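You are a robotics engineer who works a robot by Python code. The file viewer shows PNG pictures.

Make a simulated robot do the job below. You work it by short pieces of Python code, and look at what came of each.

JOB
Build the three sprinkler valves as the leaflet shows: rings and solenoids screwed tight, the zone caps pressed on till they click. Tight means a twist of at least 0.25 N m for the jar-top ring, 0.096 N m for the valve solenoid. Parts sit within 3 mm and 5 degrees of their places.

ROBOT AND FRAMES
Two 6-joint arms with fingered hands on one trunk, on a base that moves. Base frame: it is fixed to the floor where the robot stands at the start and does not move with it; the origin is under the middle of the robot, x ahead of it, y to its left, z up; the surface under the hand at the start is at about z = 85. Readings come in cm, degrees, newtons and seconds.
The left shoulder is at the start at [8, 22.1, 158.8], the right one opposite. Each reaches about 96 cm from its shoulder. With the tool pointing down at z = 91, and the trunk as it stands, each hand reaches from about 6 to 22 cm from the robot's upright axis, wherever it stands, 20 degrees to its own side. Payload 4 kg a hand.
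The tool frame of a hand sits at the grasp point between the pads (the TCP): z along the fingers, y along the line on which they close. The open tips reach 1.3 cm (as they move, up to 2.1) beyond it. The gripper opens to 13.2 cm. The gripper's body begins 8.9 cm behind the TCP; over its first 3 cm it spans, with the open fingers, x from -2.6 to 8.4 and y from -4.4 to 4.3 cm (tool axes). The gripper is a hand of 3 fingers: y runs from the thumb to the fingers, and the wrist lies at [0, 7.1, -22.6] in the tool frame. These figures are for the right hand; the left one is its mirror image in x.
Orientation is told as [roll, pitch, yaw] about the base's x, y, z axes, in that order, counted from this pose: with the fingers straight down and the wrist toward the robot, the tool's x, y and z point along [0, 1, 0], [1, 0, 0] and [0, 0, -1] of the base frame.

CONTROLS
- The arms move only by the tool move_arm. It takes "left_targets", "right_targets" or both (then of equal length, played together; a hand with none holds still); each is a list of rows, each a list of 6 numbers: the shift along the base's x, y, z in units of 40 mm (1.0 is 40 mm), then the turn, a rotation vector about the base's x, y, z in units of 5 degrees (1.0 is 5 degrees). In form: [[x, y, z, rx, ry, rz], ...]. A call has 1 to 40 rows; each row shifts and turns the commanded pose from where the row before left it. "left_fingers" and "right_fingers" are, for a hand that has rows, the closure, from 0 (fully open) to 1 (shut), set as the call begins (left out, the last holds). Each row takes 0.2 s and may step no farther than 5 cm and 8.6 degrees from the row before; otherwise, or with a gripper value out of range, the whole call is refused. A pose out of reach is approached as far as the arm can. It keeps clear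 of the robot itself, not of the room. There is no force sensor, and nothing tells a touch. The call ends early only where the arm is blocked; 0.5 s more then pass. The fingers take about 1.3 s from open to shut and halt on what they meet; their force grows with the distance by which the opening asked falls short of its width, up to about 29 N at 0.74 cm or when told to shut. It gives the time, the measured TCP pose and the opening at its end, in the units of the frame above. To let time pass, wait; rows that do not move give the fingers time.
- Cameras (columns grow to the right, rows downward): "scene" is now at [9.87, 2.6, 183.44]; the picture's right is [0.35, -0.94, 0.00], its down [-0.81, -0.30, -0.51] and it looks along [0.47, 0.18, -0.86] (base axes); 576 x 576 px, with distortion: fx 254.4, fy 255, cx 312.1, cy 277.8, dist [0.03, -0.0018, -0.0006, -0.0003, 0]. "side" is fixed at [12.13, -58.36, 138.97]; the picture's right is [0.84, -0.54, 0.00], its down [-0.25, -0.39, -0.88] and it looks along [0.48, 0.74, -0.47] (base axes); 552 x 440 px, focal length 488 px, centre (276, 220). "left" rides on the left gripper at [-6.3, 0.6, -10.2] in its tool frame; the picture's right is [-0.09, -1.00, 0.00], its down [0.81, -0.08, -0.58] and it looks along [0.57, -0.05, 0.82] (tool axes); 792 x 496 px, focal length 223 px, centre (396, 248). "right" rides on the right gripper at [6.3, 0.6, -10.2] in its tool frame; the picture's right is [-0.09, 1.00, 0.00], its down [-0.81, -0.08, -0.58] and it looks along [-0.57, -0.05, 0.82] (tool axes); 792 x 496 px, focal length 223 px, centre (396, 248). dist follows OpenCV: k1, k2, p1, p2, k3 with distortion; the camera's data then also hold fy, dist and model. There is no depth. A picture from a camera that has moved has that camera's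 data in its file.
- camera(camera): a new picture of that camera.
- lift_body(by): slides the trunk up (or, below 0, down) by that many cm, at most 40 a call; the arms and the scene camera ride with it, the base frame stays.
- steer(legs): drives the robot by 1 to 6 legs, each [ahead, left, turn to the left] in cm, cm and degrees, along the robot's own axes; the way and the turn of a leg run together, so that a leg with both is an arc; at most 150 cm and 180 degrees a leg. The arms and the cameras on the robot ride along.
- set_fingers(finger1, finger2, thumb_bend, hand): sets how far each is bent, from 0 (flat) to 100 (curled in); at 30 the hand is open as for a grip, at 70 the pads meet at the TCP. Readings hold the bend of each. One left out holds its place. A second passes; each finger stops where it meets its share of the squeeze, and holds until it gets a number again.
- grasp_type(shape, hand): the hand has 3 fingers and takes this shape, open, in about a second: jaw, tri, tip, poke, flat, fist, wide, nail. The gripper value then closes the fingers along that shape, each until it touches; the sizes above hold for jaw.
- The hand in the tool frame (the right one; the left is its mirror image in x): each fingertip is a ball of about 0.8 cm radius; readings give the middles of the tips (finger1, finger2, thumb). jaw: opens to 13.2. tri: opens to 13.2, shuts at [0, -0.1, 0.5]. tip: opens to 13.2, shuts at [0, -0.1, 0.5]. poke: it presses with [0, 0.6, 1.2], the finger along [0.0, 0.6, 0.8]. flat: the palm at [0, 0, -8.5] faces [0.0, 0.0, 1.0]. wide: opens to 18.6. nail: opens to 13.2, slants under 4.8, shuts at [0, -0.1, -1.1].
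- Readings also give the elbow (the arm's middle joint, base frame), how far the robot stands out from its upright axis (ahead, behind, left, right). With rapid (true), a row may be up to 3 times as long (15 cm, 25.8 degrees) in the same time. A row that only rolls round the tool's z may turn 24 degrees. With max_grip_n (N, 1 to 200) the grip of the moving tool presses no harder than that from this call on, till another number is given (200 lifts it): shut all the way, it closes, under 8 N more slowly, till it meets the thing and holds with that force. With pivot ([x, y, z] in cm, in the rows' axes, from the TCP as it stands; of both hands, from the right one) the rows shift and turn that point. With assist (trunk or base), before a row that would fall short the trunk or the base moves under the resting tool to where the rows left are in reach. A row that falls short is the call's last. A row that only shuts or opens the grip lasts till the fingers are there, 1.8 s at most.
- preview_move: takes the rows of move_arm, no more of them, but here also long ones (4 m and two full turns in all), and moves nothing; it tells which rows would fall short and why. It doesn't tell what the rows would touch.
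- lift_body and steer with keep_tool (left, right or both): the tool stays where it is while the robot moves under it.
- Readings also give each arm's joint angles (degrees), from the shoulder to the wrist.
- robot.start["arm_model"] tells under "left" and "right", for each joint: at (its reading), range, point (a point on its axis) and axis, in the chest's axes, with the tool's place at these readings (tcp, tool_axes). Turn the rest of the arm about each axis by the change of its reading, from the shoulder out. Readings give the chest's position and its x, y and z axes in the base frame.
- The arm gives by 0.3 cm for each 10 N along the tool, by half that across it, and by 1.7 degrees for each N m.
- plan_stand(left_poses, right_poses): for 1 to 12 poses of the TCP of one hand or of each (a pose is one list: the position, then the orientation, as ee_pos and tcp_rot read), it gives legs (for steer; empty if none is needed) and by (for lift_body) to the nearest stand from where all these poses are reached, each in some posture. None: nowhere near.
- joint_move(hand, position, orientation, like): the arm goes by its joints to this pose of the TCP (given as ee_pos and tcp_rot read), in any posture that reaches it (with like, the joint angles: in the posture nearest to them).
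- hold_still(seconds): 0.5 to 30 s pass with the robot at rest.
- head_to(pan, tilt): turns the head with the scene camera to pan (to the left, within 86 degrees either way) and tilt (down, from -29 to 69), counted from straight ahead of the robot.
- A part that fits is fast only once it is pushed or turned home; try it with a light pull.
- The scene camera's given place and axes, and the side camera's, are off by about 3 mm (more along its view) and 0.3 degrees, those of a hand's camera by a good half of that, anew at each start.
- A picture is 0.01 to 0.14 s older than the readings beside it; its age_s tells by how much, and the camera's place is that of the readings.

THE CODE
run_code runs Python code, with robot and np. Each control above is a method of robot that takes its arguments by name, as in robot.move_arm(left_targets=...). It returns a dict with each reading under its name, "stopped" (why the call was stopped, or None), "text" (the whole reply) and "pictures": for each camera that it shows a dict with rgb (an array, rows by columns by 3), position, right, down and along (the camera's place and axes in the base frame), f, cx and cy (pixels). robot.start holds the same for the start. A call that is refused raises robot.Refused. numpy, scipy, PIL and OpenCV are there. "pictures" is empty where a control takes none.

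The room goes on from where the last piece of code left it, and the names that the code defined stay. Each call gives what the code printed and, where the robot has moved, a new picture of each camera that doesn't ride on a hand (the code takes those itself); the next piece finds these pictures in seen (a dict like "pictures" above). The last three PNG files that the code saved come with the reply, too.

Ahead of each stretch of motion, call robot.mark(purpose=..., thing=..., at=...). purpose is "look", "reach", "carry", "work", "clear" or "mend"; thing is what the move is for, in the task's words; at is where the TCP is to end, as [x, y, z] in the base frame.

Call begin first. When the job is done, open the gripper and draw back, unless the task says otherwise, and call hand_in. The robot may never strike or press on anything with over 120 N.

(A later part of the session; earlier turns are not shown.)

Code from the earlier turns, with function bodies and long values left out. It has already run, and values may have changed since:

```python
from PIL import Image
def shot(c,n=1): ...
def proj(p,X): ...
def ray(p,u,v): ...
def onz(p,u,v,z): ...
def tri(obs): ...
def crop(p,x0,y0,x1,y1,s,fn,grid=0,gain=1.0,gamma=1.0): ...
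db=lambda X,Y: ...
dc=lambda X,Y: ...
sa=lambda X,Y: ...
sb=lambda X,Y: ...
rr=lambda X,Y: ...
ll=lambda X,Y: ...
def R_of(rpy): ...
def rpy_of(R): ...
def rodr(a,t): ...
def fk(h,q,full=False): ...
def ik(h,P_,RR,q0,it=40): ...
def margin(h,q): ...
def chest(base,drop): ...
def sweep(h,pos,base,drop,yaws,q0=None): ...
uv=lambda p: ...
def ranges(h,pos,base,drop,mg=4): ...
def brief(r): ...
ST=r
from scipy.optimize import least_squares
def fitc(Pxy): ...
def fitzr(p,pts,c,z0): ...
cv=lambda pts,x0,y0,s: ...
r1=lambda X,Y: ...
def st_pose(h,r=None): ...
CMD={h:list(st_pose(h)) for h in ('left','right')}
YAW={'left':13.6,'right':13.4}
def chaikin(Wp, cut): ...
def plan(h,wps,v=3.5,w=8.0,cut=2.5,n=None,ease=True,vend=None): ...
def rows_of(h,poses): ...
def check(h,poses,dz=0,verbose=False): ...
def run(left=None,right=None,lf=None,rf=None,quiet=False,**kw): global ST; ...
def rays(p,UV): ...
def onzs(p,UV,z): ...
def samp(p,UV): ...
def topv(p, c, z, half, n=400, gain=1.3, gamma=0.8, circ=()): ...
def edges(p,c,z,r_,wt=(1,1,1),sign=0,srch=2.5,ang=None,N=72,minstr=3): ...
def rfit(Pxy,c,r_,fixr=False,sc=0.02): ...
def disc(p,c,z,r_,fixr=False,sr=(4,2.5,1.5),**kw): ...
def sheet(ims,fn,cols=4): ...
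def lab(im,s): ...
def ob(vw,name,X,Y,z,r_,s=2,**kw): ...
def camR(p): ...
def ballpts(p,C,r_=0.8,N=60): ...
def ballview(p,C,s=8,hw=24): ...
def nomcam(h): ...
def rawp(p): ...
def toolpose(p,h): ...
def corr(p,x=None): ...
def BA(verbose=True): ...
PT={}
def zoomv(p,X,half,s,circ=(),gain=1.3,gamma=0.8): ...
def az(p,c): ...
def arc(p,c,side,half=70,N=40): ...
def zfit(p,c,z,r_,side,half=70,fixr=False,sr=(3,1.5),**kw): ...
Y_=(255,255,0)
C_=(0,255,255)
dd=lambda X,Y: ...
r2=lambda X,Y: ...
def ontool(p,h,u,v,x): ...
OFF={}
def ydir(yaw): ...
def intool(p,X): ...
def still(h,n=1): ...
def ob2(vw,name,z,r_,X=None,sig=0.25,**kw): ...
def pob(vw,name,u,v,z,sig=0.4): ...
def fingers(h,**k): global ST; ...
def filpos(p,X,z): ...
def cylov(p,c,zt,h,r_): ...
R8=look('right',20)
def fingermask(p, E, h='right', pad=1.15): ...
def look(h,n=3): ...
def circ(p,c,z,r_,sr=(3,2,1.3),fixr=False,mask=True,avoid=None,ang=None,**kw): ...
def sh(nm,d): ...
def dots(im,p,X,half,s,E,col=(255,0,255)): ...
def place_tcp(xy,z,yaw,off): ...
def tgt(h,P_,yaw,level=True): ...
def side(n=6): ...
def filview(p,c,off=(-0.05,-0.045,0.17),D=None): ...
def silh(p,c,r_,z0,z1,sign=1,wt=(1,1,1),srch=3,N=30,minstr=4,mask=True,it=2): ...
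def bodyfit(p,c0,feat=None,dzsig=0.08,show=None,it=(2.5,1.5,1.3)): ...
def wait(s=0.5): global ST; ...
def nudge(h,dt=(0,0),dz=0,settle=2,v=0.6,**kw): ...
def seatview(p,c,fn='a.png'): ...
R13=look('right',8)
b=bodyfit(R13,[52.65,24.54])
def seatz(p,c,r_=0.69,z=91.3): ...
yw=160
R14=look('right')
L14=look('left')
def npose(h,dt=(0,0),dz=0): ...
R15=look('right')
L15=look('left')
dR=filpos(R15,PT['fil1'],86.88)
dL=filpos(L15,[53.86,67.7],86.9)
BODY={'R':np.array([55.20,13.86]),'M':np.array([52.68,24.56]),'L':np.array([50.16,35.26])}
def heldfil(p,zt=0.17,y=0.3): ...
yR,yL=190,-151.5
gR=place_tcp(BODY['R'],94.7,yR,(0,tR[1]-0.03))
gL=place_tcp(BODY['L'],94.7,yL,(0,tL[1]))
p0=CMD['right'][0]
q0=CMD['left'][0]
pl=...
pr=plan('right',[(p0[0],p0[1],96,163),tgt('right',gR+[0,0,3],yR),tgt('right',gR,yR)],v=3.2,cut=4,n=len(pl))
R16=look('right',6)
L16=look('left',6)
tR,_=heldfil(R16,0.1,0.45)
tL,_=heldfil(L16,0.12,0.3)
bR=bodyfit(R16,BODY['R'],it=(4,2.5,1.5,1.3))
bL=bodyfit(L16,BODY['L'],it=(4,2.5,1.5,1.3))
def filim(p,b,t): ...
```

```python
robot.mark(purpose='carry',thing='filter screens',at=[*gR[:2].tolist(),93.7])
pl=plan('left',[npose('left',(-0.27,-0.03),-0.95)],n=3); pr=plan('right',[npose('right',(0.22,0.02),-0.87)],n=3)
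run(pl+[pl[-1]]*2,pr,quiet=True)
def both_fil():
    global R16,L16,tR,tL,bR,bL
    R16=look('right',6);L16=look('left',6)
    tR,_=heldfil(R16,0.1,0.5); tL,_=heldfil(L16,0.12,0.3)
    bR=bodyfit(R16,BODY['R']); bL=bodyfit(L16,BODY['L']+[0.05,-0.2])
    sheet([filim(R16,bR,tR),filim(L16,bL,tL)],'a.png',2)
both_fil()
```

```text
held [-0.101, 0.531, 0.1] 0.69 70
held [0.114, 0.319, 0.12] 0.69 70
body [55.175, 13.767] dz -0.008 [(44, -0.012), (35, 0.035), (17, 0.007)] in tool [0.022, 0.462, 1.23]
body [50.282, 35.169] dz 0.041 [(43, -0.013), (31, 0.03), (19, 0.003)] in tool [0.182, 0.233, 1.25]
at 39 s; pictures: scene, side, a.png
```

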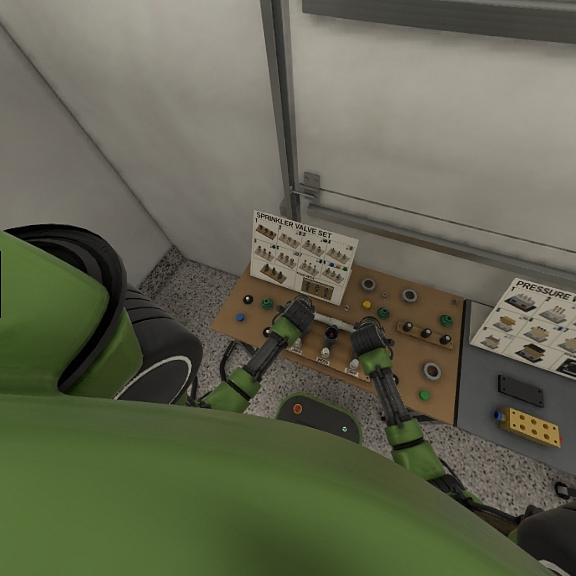

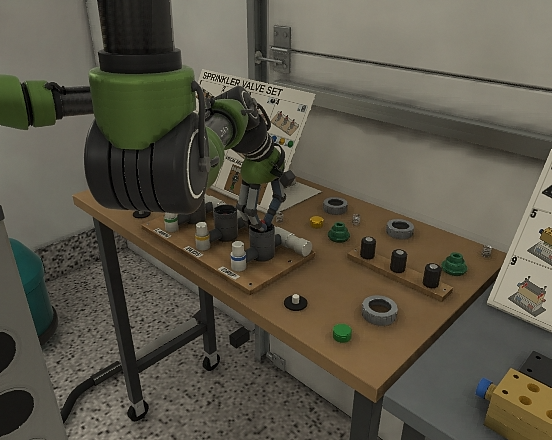

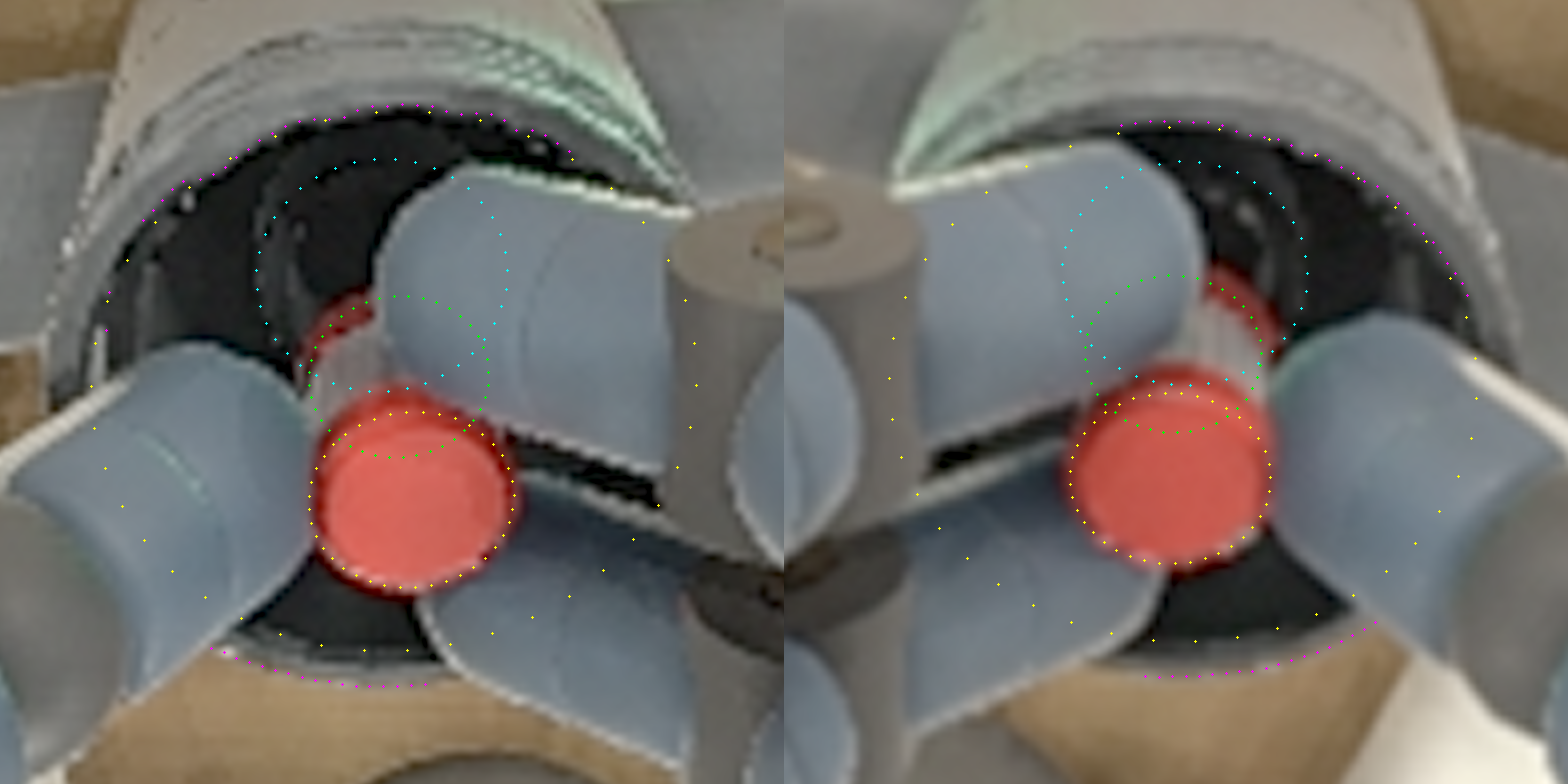

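```python
robot.mark(purpose='clear',thing='filter screen',at=R16['tcp'].tolist())
pl=plan('left',[npose('left',(0.12,0.0),-0.05)],n=1)
run(pl*8,still('right'),rf=0.86,quiet=True); print(ST['time_s'],ST['right_gripper_width'],ST['right_bend'])
R17=look('right',6); L16=look('left',6); bR=bodyfit(R17,BODY['R']); tL,_=heldfil(L16,0.12,0.3); bL=bodyfit(L16,BODY['L']+[0.05,-0.2])
try: print(seatz(R17,bR['c']))
except Exception as e: print(e)
c=bR['c']
sheet([zoomv(R17,np.array([*c,91.5]),49,8,[(c,92.5,2.17,Y_),(c,90.3,1.03,C_),(c,91.4,0.69,(0,255,0))],gain=2,gamma=0.6),filim(L16,bL,tL)],'a.png',2)
```

```text
41.9 1.83 [65.0, 65.0, 65.0]
body [55.27, 13.847] dz -0.046 [(43, -0.006), (38, 0.002), (24, 0.0)] in tool [0.022, 0.241, 1.424]
held [0.12, 0.317, 0.12] 0.69 69
body [50.082, 35.191] dz 0.05 [(43, -0.007), (29, 0.028), (18, 0.008)] in tool [0.118, 0.343, 1.146]
((np.float64(91.084), 0.69, 23, 0.037), array([-0.07, -0.15]), np.float64(0.6854428293411966))
at 42 s; pictures: scene, side, a.png
```

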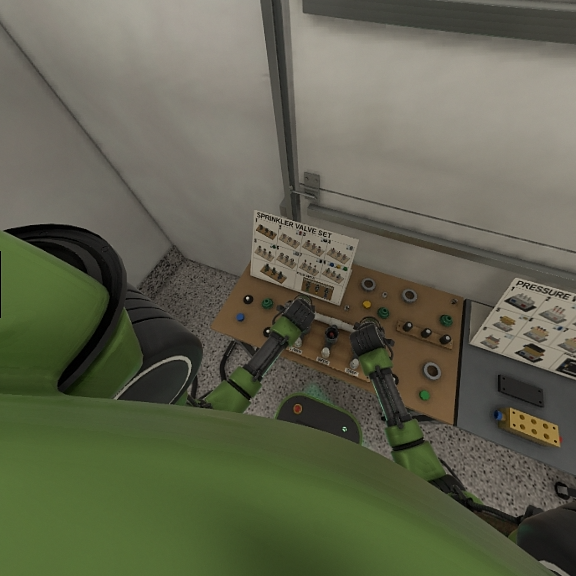

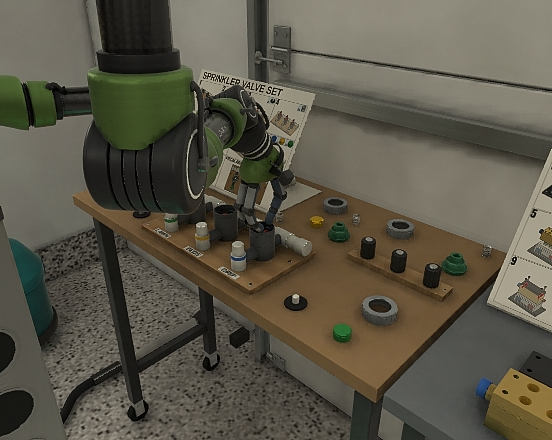

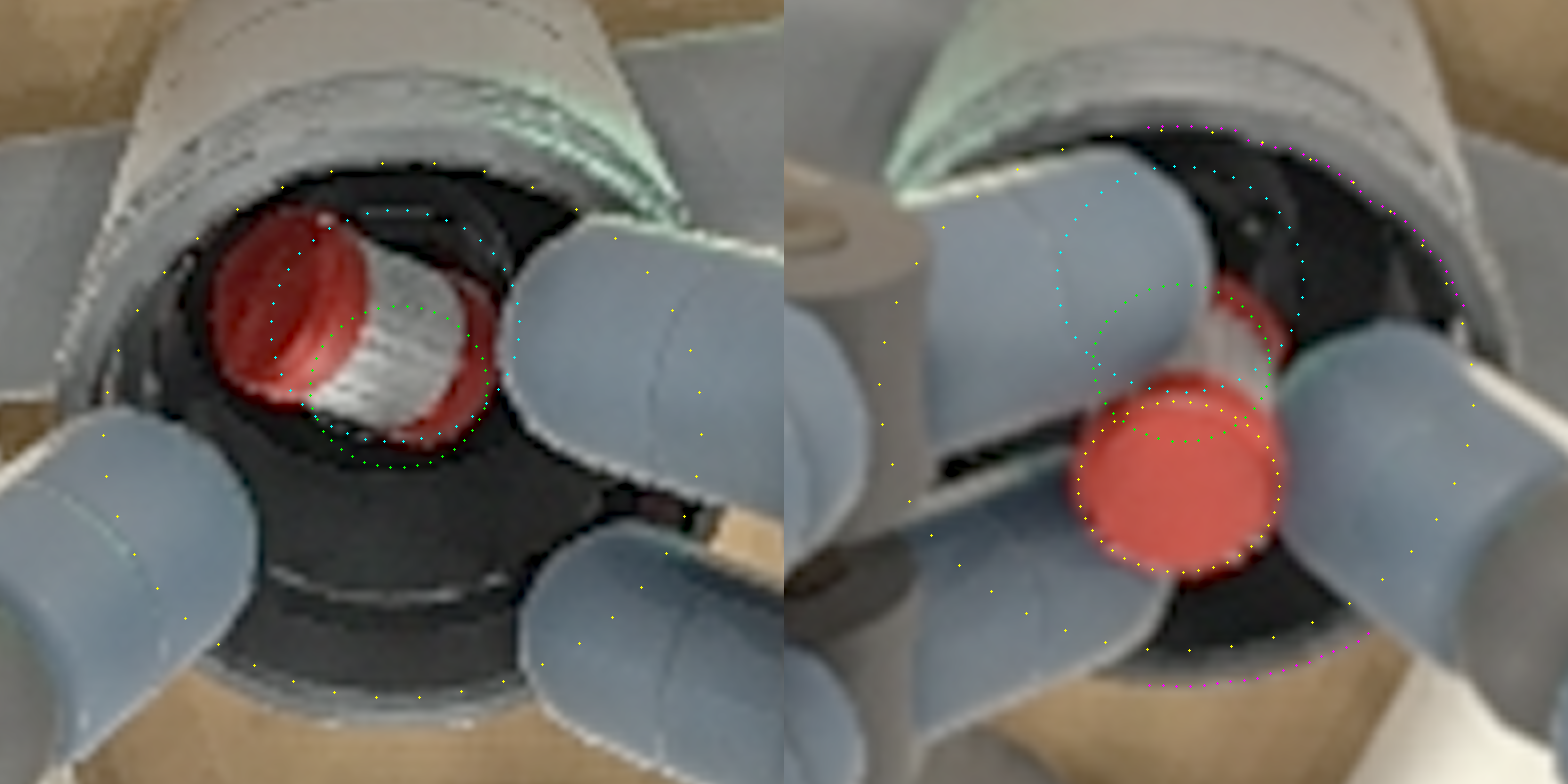

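```python
R17=look('right',24); bR=bodyfit(R17,BODY['R']); c=bR['c']; X=np.array([*c,90.8])
im=zoomv(R17,X,35,20,[(c,90.3+bR['dz'],1.03,C_),(c,90.3+bR['dz'],0.76,C_)],gain=2.5,gamma=0.55); u0,v0=proj(R17,X).astype(int)-35; print(u0,v0)
Image.fromarray(im).save('a.png')
S17=shot('scene',16); L17=look('left',10)
sheet([zoomv(S17,X,14,25,gain=2,gamma=0.6),zoomv(L17,X,25,14,gain=2,gamma=0.6)],'b.png',2)
```

```text
body [55.27, 13.845] dz -0.042 [(42, -0.006), (38, 0.003), (24, 0.0)] in tool [0.024, 0.241, 1.42]
365 173
at 42 s; pictures: a.png, b.png
```

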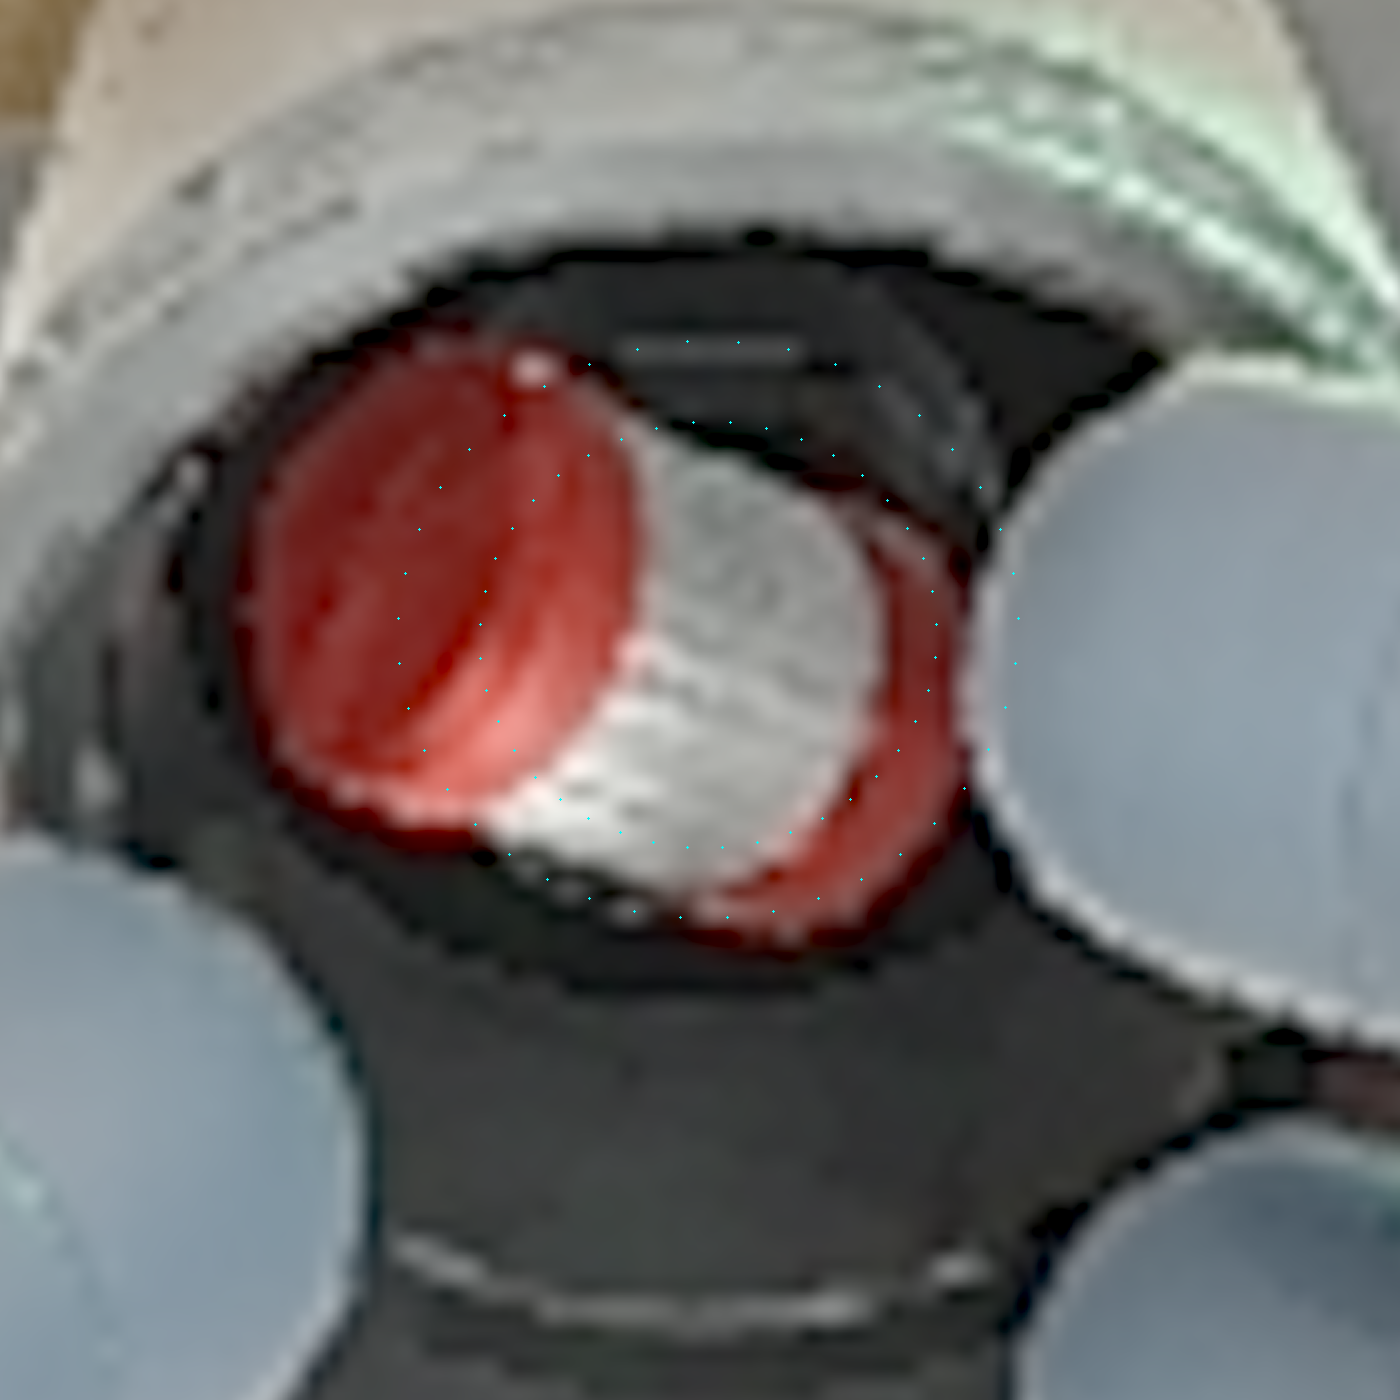

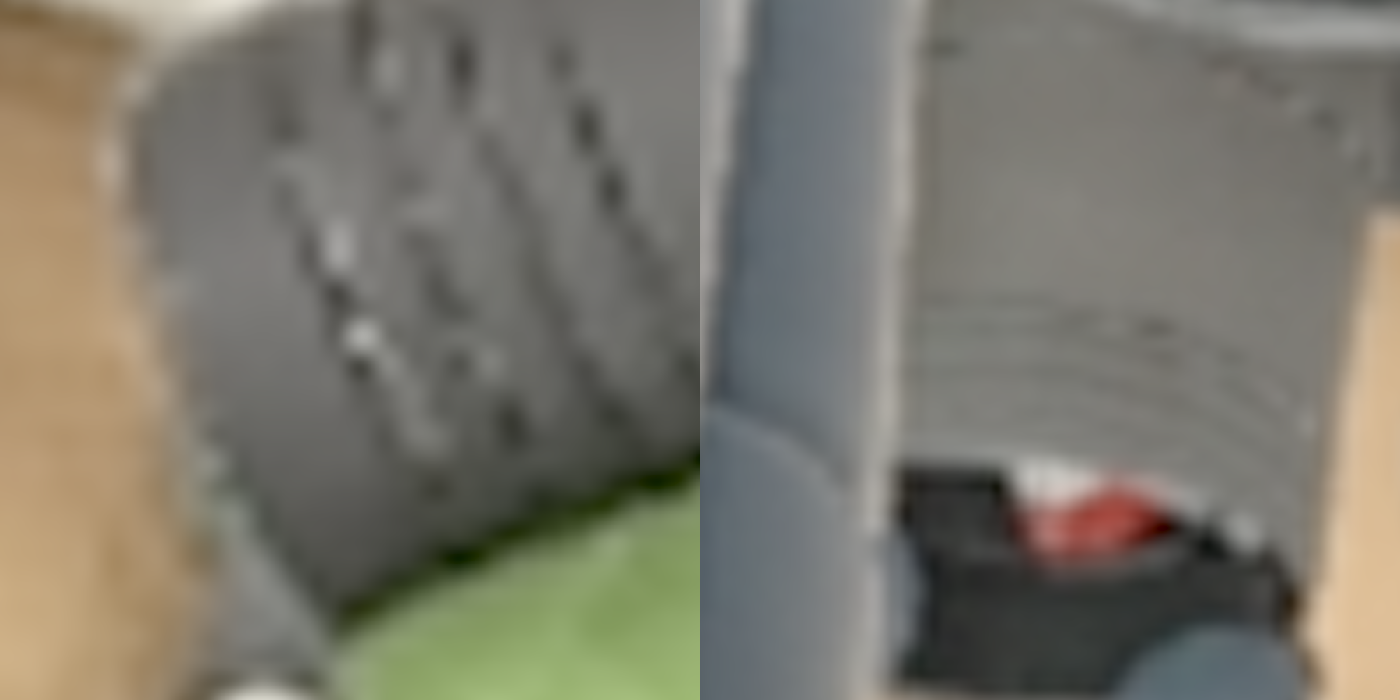

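```python
def ax_of(t,a): return np.array([np.sin(t)*np.cos(a),np.sin(t)*np.sin(a),np.cos(t)])
def ring3(C,a,r_,N=180):
    e1=np.cross(a,[0,0,1.]) if abs(a[2])<0.999 else np.array([1.,0,0]); e1/=np.linalg.norm(e1); e2=np.cross(a,e1); t=np.linspace(0,2*np.pi,N,endpoint=False)
    return C+r_*(np.cos(t)[:,None]*e1+np.sin(t)[:,None]*e2)
def dcurve(Q,pts):
    A=Q;B=np.roll(Q,-1,0);d=B-A; o=[]
    for q in pts:
        t=np.clip(((q-A)*d).sum(1)/(d*d).sum(1),0,1); o.append(np.linalg.norm(A+t[:,None]*d-q,axis=1).min())
    return np.array(o)
Z=lambda pts:np.array(cv(pts,365,173,20))
G=[(Z([(635,440),(645,540),(625,660),(570,750),(490,815)]),0.52,0.69),(Z([(850,515),(885,620),(875,720),(820,810),(740,880)]),-0.62,0.65),(Z([(940,530),(965,640),(955,780),(890,890),(790,945)]),-0.9,0.69),(Z([(245,600),(270,490),(350,390),(450,335),(265,740),(330,810)]),0.87,0.67),(Z([(530,400),(505,540),(460,640),(380,760)]),0.93,0.6)]
bL17=bodyfit(L17,BODY['L']+[0.05,-0.2]); shiftL=np.r_[bL17['c']-BODY['L']-(c-BODY['R']),bL17['dz']-bR['dz']]
uL,vL=proj(L17,X).astype(int)-25; PL=np.array(cv([(1022-700,530),(1060-700,566),(1110-700,555),(1165-700,525)],uL,vL,14))
def f(x):
    C=x[:3]; a=ax_of(x[3],x[4]); o=[dcurve(proj(R17,ring3(C+a*s,a,r_)),pts) for pts,s,r_ in G]
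    o.append(0.5*dcurve(proj(L17,ring3(C+shiftL+a*0.8,a,0.69)),PL))
    return np.concatenate(o)
s=least_squares(f,[c[0]+0.4,c[1]-0.2,90.9,np.radians(65),np.radians(-30)]); x=s.x; a=ax_of(x[3],x[4]); print(x[:3]-[*c,bR['dz']],np.degrees(x[3:]),np.sqrt((s.fun**2).mean()))
for sg in (0.93,-0.93):
    Q=ring3(x[:3]+a*sg,a,0.69)-[*c,bR['dz']]; print(sg,'centre',Q.mean(0),'top',Q[Q[:,2].argmax()],'low',Q[Q[:,2].argmin()])
im=zoomv(R17,X,35,10,[(c,90.3+bR['dz'],1.03,C_)],gain=2.5,gamma=0.55); im2=zoomv(L17,X,25,14,gain=2,gamma=0.6)
for pts,s_,r_ in G:
    dots(im,R17,X,35,10,proj(R17,ring3(x[:3]+a*s_,a,r_,40)),Y_); dots(im2,L17,X,25,14,proj(L17,ring3(x[:3]+shiftL+a*s_,a,r_,30)),Y_)
sheet([im,im2],'a.png',2)
```

```text
body [50.08, 35.188] dz 0.049 [(43, -0.006), (29, 0.022), (19, 0.007)] in tool [0.119, 0.346, 1.147]
[ 0.38 -0.39 91.26] [ 61.51 -30.41] 0.6577198173112346
0.93 centre [ 1.08 -0.8  91.7 ] top [ 0.8  -0.64 92.31] low [ 1.37 -0.97 91.1 ]
-0.93 centre [-0.33  0.02 90.82] top [-0.61  0.19 91.42] low [-0.04 -0.14 90.21]
at 42 s; pictures: a.png
```

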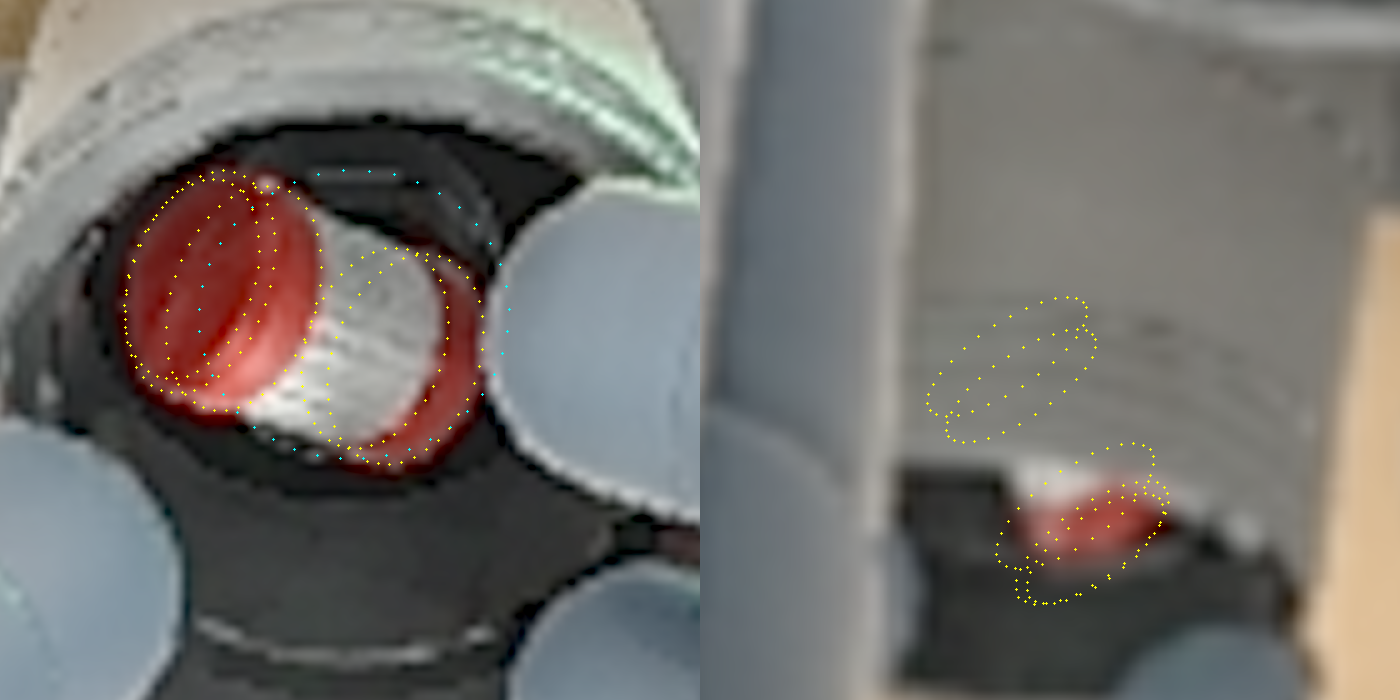

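```python
def f(x):
    C=x[:3]; a=ax_of(x[3],x[4]); k,kr=x[5],x[6]; o=[dcurve(proj(R17,ring3(C+a*s*k,a,r_*kr)),pts) for pts,s,r_ in G]
    Q=proj(L17,ring3(C+shiftL+a*0.87*k,a,0.67*kr)); o.append(2*np.array([Q[:,1].max()-(vL+568/14),Q[:,0].max()-(uL+468/14)]))
    o.append([(k-1)/0.05,(kr-1)/0.03])
    return np.concatenate(o)
s=least_squares(f,[c[0]+0.4,c[1]-0.2,90.9,np.radians(65),np.radians(-30),1,1]); x=s.x; a=ax_of(x[3],x[4]); print(x[:3]-[*c,bR['dz']],np.degrees(x[3:5]),x[5:],np.sqrt((s.fun**2).mean()))
for sg in (0.93,-0.93):
    Q=ring3(x[:3]+a*sg*x[5],a,0.69*x[6])-[*c,bR['dz']]; print(sg,'centre',Q.mean(0),'top',Q[Q[:,2].argmax()],'low',Q[Q[:,2].argmin()],'max rho',np.linalg.norm(Q[:,:2],axis=1).max())
FX=x.copy(); FC=c.copy()
im=zoomv(R17,X,35,10,[(c,90.3+bR['dz'],1.03,C_)],gain=2.5,gamma=0.55); im2=zoomv(L17,X,25,14,gain=2,gamma=0.6)
for pts,s_,r_ in G:
    dots(im,R17,X,35,10,proj(R17,ring3(x[:3]+a*s_*x[5],a,r_*x[6],40)),Y_); dots(im2,L17,X,25,14,proj(L17,ring3(x[:3]+shiftL+a*s_*x[5],a,r_*x[6],30)),Y_)
cM=np.array([52.643,24.54])
im3=topv(R8,cM,90.4,1.5,700,4,0.55,[(cM,90.4,0.75,Y_),(cM,90.4,1.0,Y_)]); im4=topv(R16,BODY['R']+[-0.02,-0.09],90.3,1.5,700,4,0.55,[(BODY['R']+[-0.02,-0.09],90.3,0.75,Y_),(BODY['R']+[-0.02,-0.09],90.3,1.0,Y_)])
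sheet([im,im2,im3,im4],'a.png',2)
```

```text
[ 0.36 -0.3  91.04] [ 61.88 -30.39] [1.01 1.02] 0.7166284334214883
0.93 centre [ 1.08 -0.72 91.48] top [ 0.79 -0.55 92.11] low [ 1.36 -0.88 90.86] max rho 1.6350358603876225
-0.93 centre [-0.35  0.12 90.6 ] top [-0.63  0.29 91.22] low [-0.06 -0.05 89.98] max rho 0.8769819047675665
at 42 s; pictures: a.png
```

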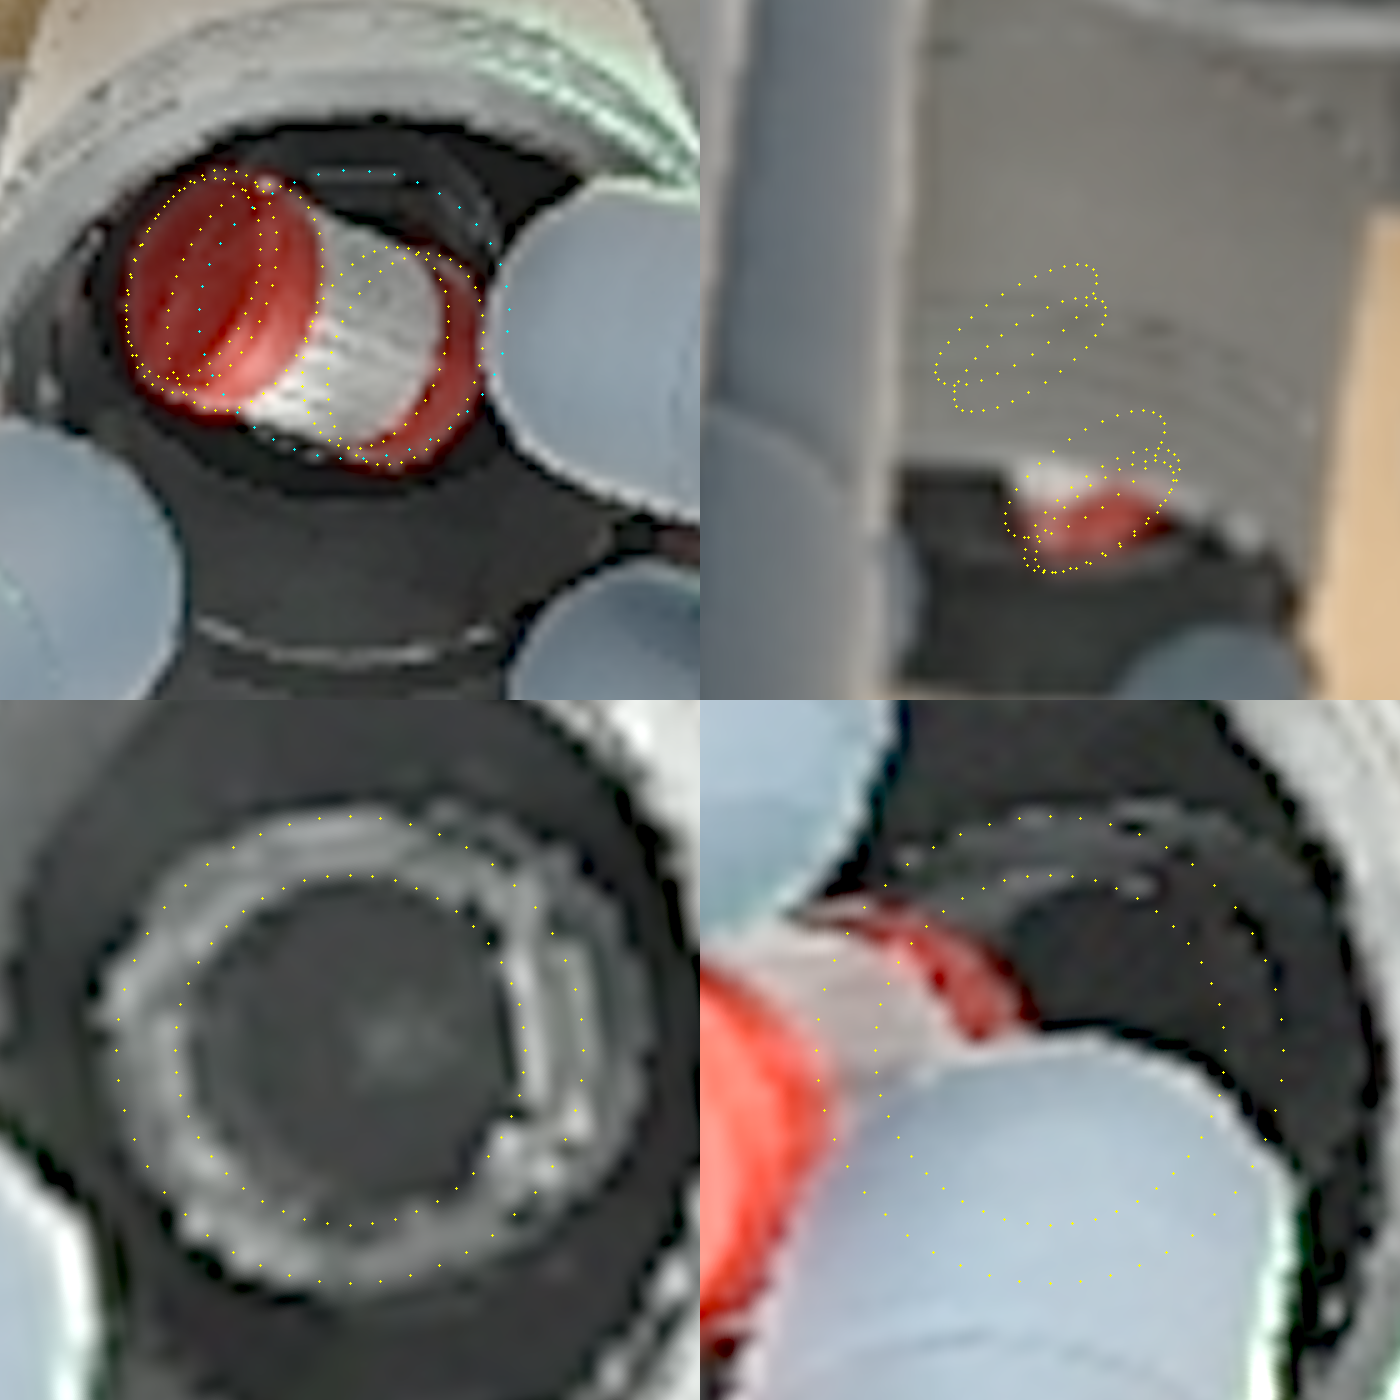

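```python
robot.mark(purpose='carry',thing='filter screen',at=L17['tcp'].tolist())
nudge('left',(0.03,0.08),0.16,settle=2,quiet=True)
def fil_left():
    global L16,tL,bL
    L16=look('left',8); tL,_=heldfil(L16,0.12,0.3); bL=bodyfit(L16,BODY['L']+[0.0,-0.1]); print(ST['left_gripper_width'],ST['left_bend'],ST['left_fingertips'])
    sheet([filim(L16,bL,tL)],'a.png',1)
fil_left()
```

```text
held [0.114, 0.319, 0.12] 0.69 69
body [50.108, 35.106] dz 0.063 [(43, -0.005), (32, 0.015), (15, 0.007)] in tool [0.073, 0.275, 1.338]
0.47 [69.0, 68.0, 68.0] [[-1.22, 0.97, 0.65], [1.15, 1.03, 0.5], [0.02, -1.2, 0.37]]
at 43 s; pictures: scene, side, a.png
```

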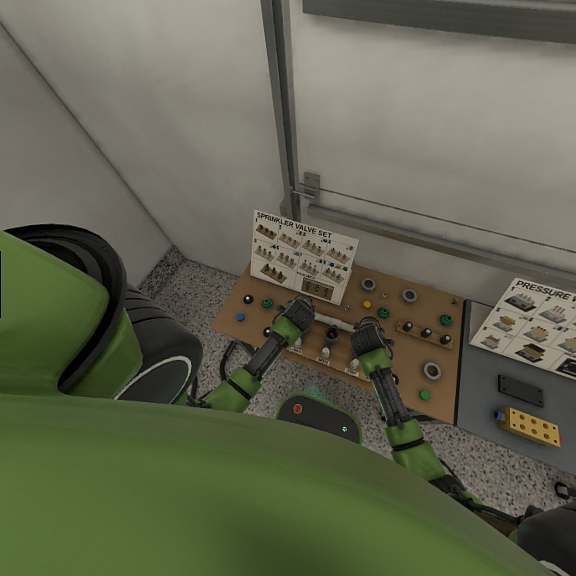

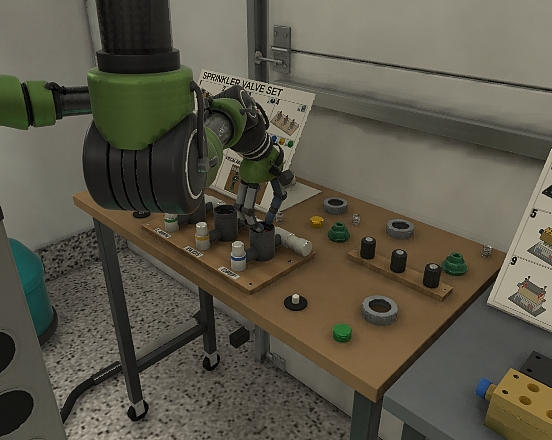

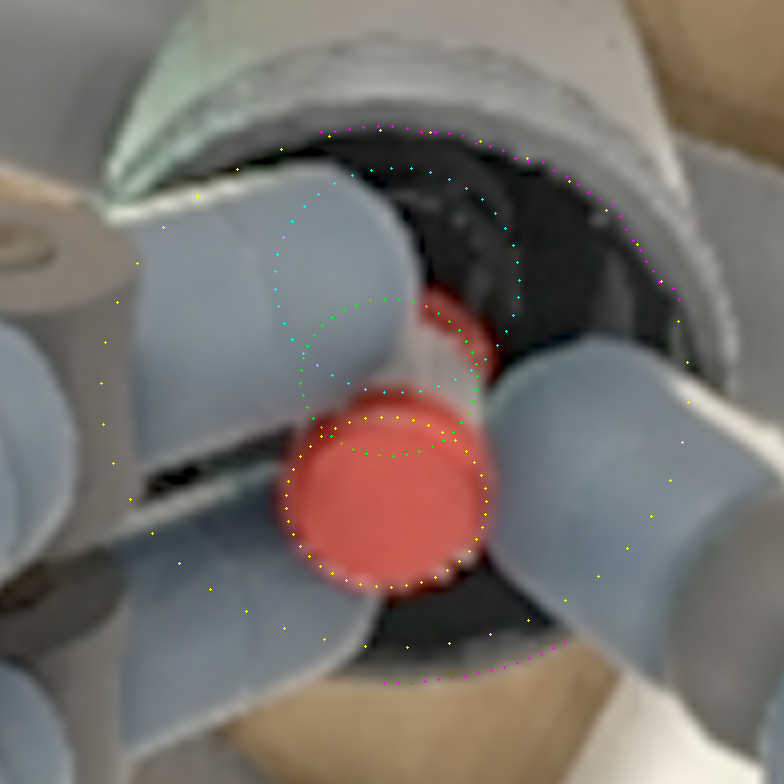

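```python
robot.mark(purpose='clear',thing='filter screen',at=L16['tcp'].tolist())
fingers('left',finger1=66.6,finger2=66.6)
fil_left()
```

```text
t=44.1 left bend [67.0, 66.0, 69.0] tips [[-1.24, 1.34, 0.62], [1.17, 1.38, 0.53], [0.02, -1.2, 0.37]] w=1.18 stopped=None
held [0.121, 0.452, 0.12] 0.69 70
body [50.099, 35.101] dz 0.07 [(42, -0.005), (31, 0.013), (20, 0.007)] in tool [0.087, 0.28, 1.33]
1.18 [67.0, 66.0, 69.0] [[-1.24, 1.34, 0.62], [1.17, 1.38, 0.53], [0.02, -1.2, 0.37]]
at 44 s; pictures: scene, side, a.png
```

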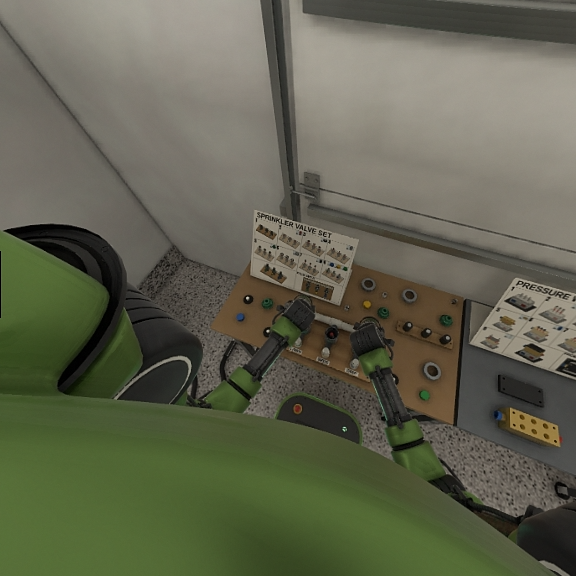

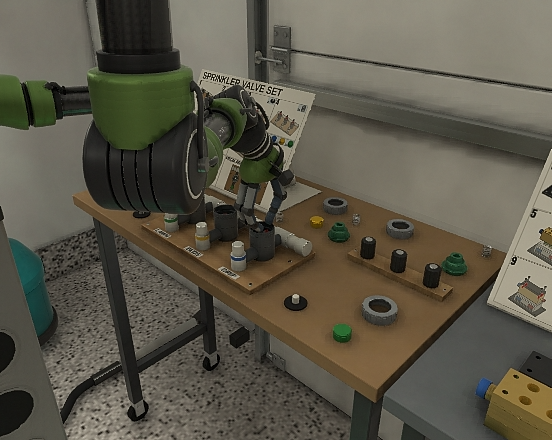

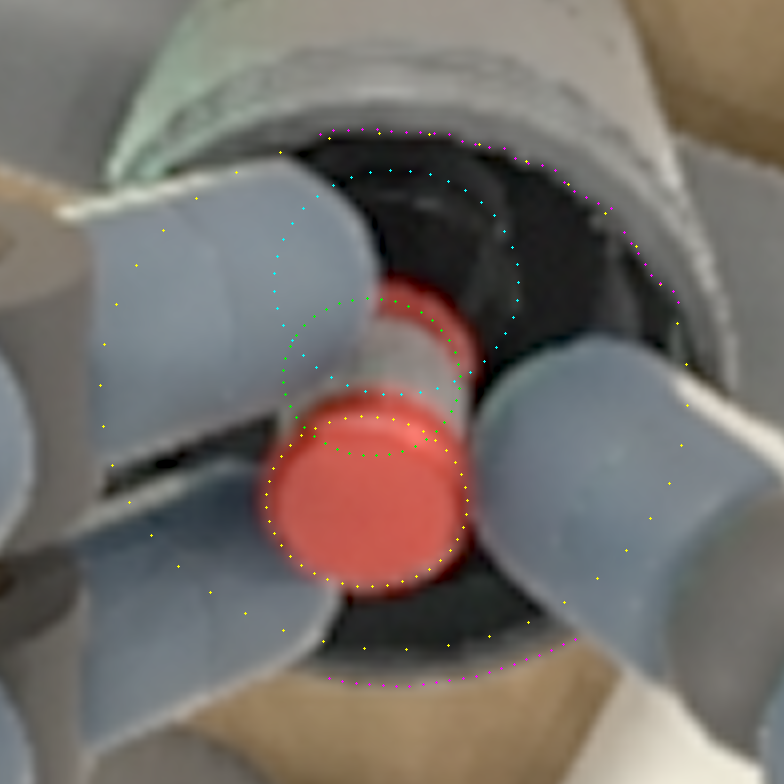

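```python
robot.mark(purpose='carry',thing='filter screen',at=L16['tcp'].tolist())
nudge('left',(0.0,-0.12),0.0,settle=3,quiet=True)
fil_left()
```

```text
held [-0.493, 0.504, 0.117] 0.69 23
body [50.253, 35.156] dz 0.165 [(43, -0.007), (32, 0.011), (20, 0.007)] in tool [0.123, 0.361, 1.332]
1.27 [67.0, 66.0, 69.0] [[-1.24, 1.34, 0.62], [1.17, 1.38, 0.53], [0.02, -1.2, 0.37]]
at 46 s; pictures: scene, side, a.png
```

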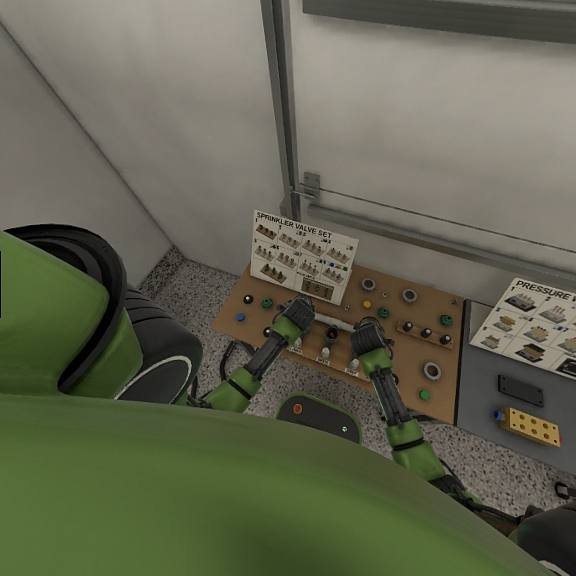

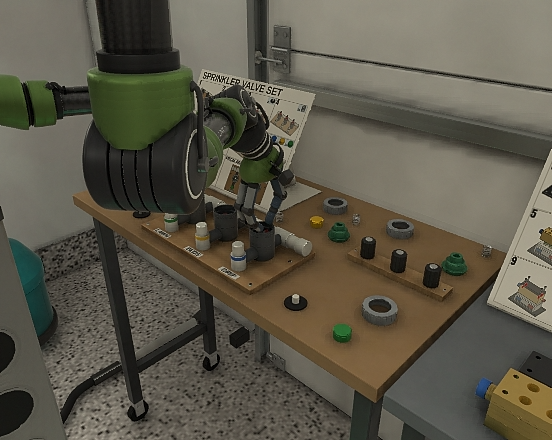

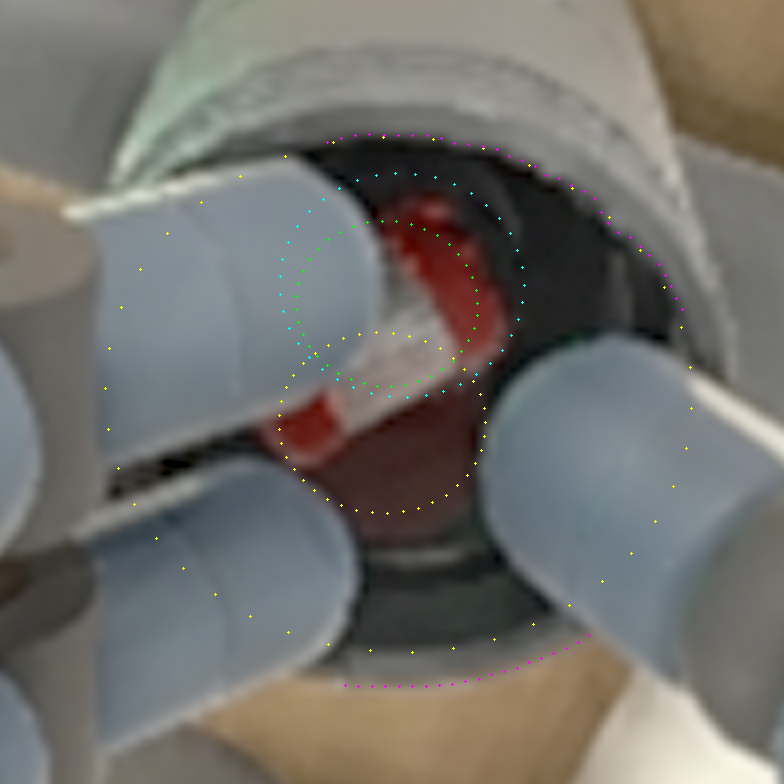

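```python
L18=look('left',20); bL=bodyfit(L18,BODY['L']); c=bL['c']; X=np.array([*c,90.8])
im=zoomv(L18,X,35,20,[(c,90.3+bL['dz'],1.03,C_),(c,90.3+bL['dz'],0.76,C_)],gain=2.5,gamma=0.55); print(proj(L18,X).astype(int)-35)
Image.fromarray(im).save('a.png')
R18=look('right',10); S18=shot('scene',16)
sheet([zoomv(S18,X,14,25,gain=2,gamma=0.6),zoomv(R18,X,25,14,gain=2,gamma=0.6)],'b.png',2)
```

```text
body [50.378, 34.953] dz -1.048 [(44, -0.021), (24, 0.039), (0, None)] in tool [0.356, 0.354, 2.545]
[357 179]
at 46 s; pictures: a.png, b.png
```

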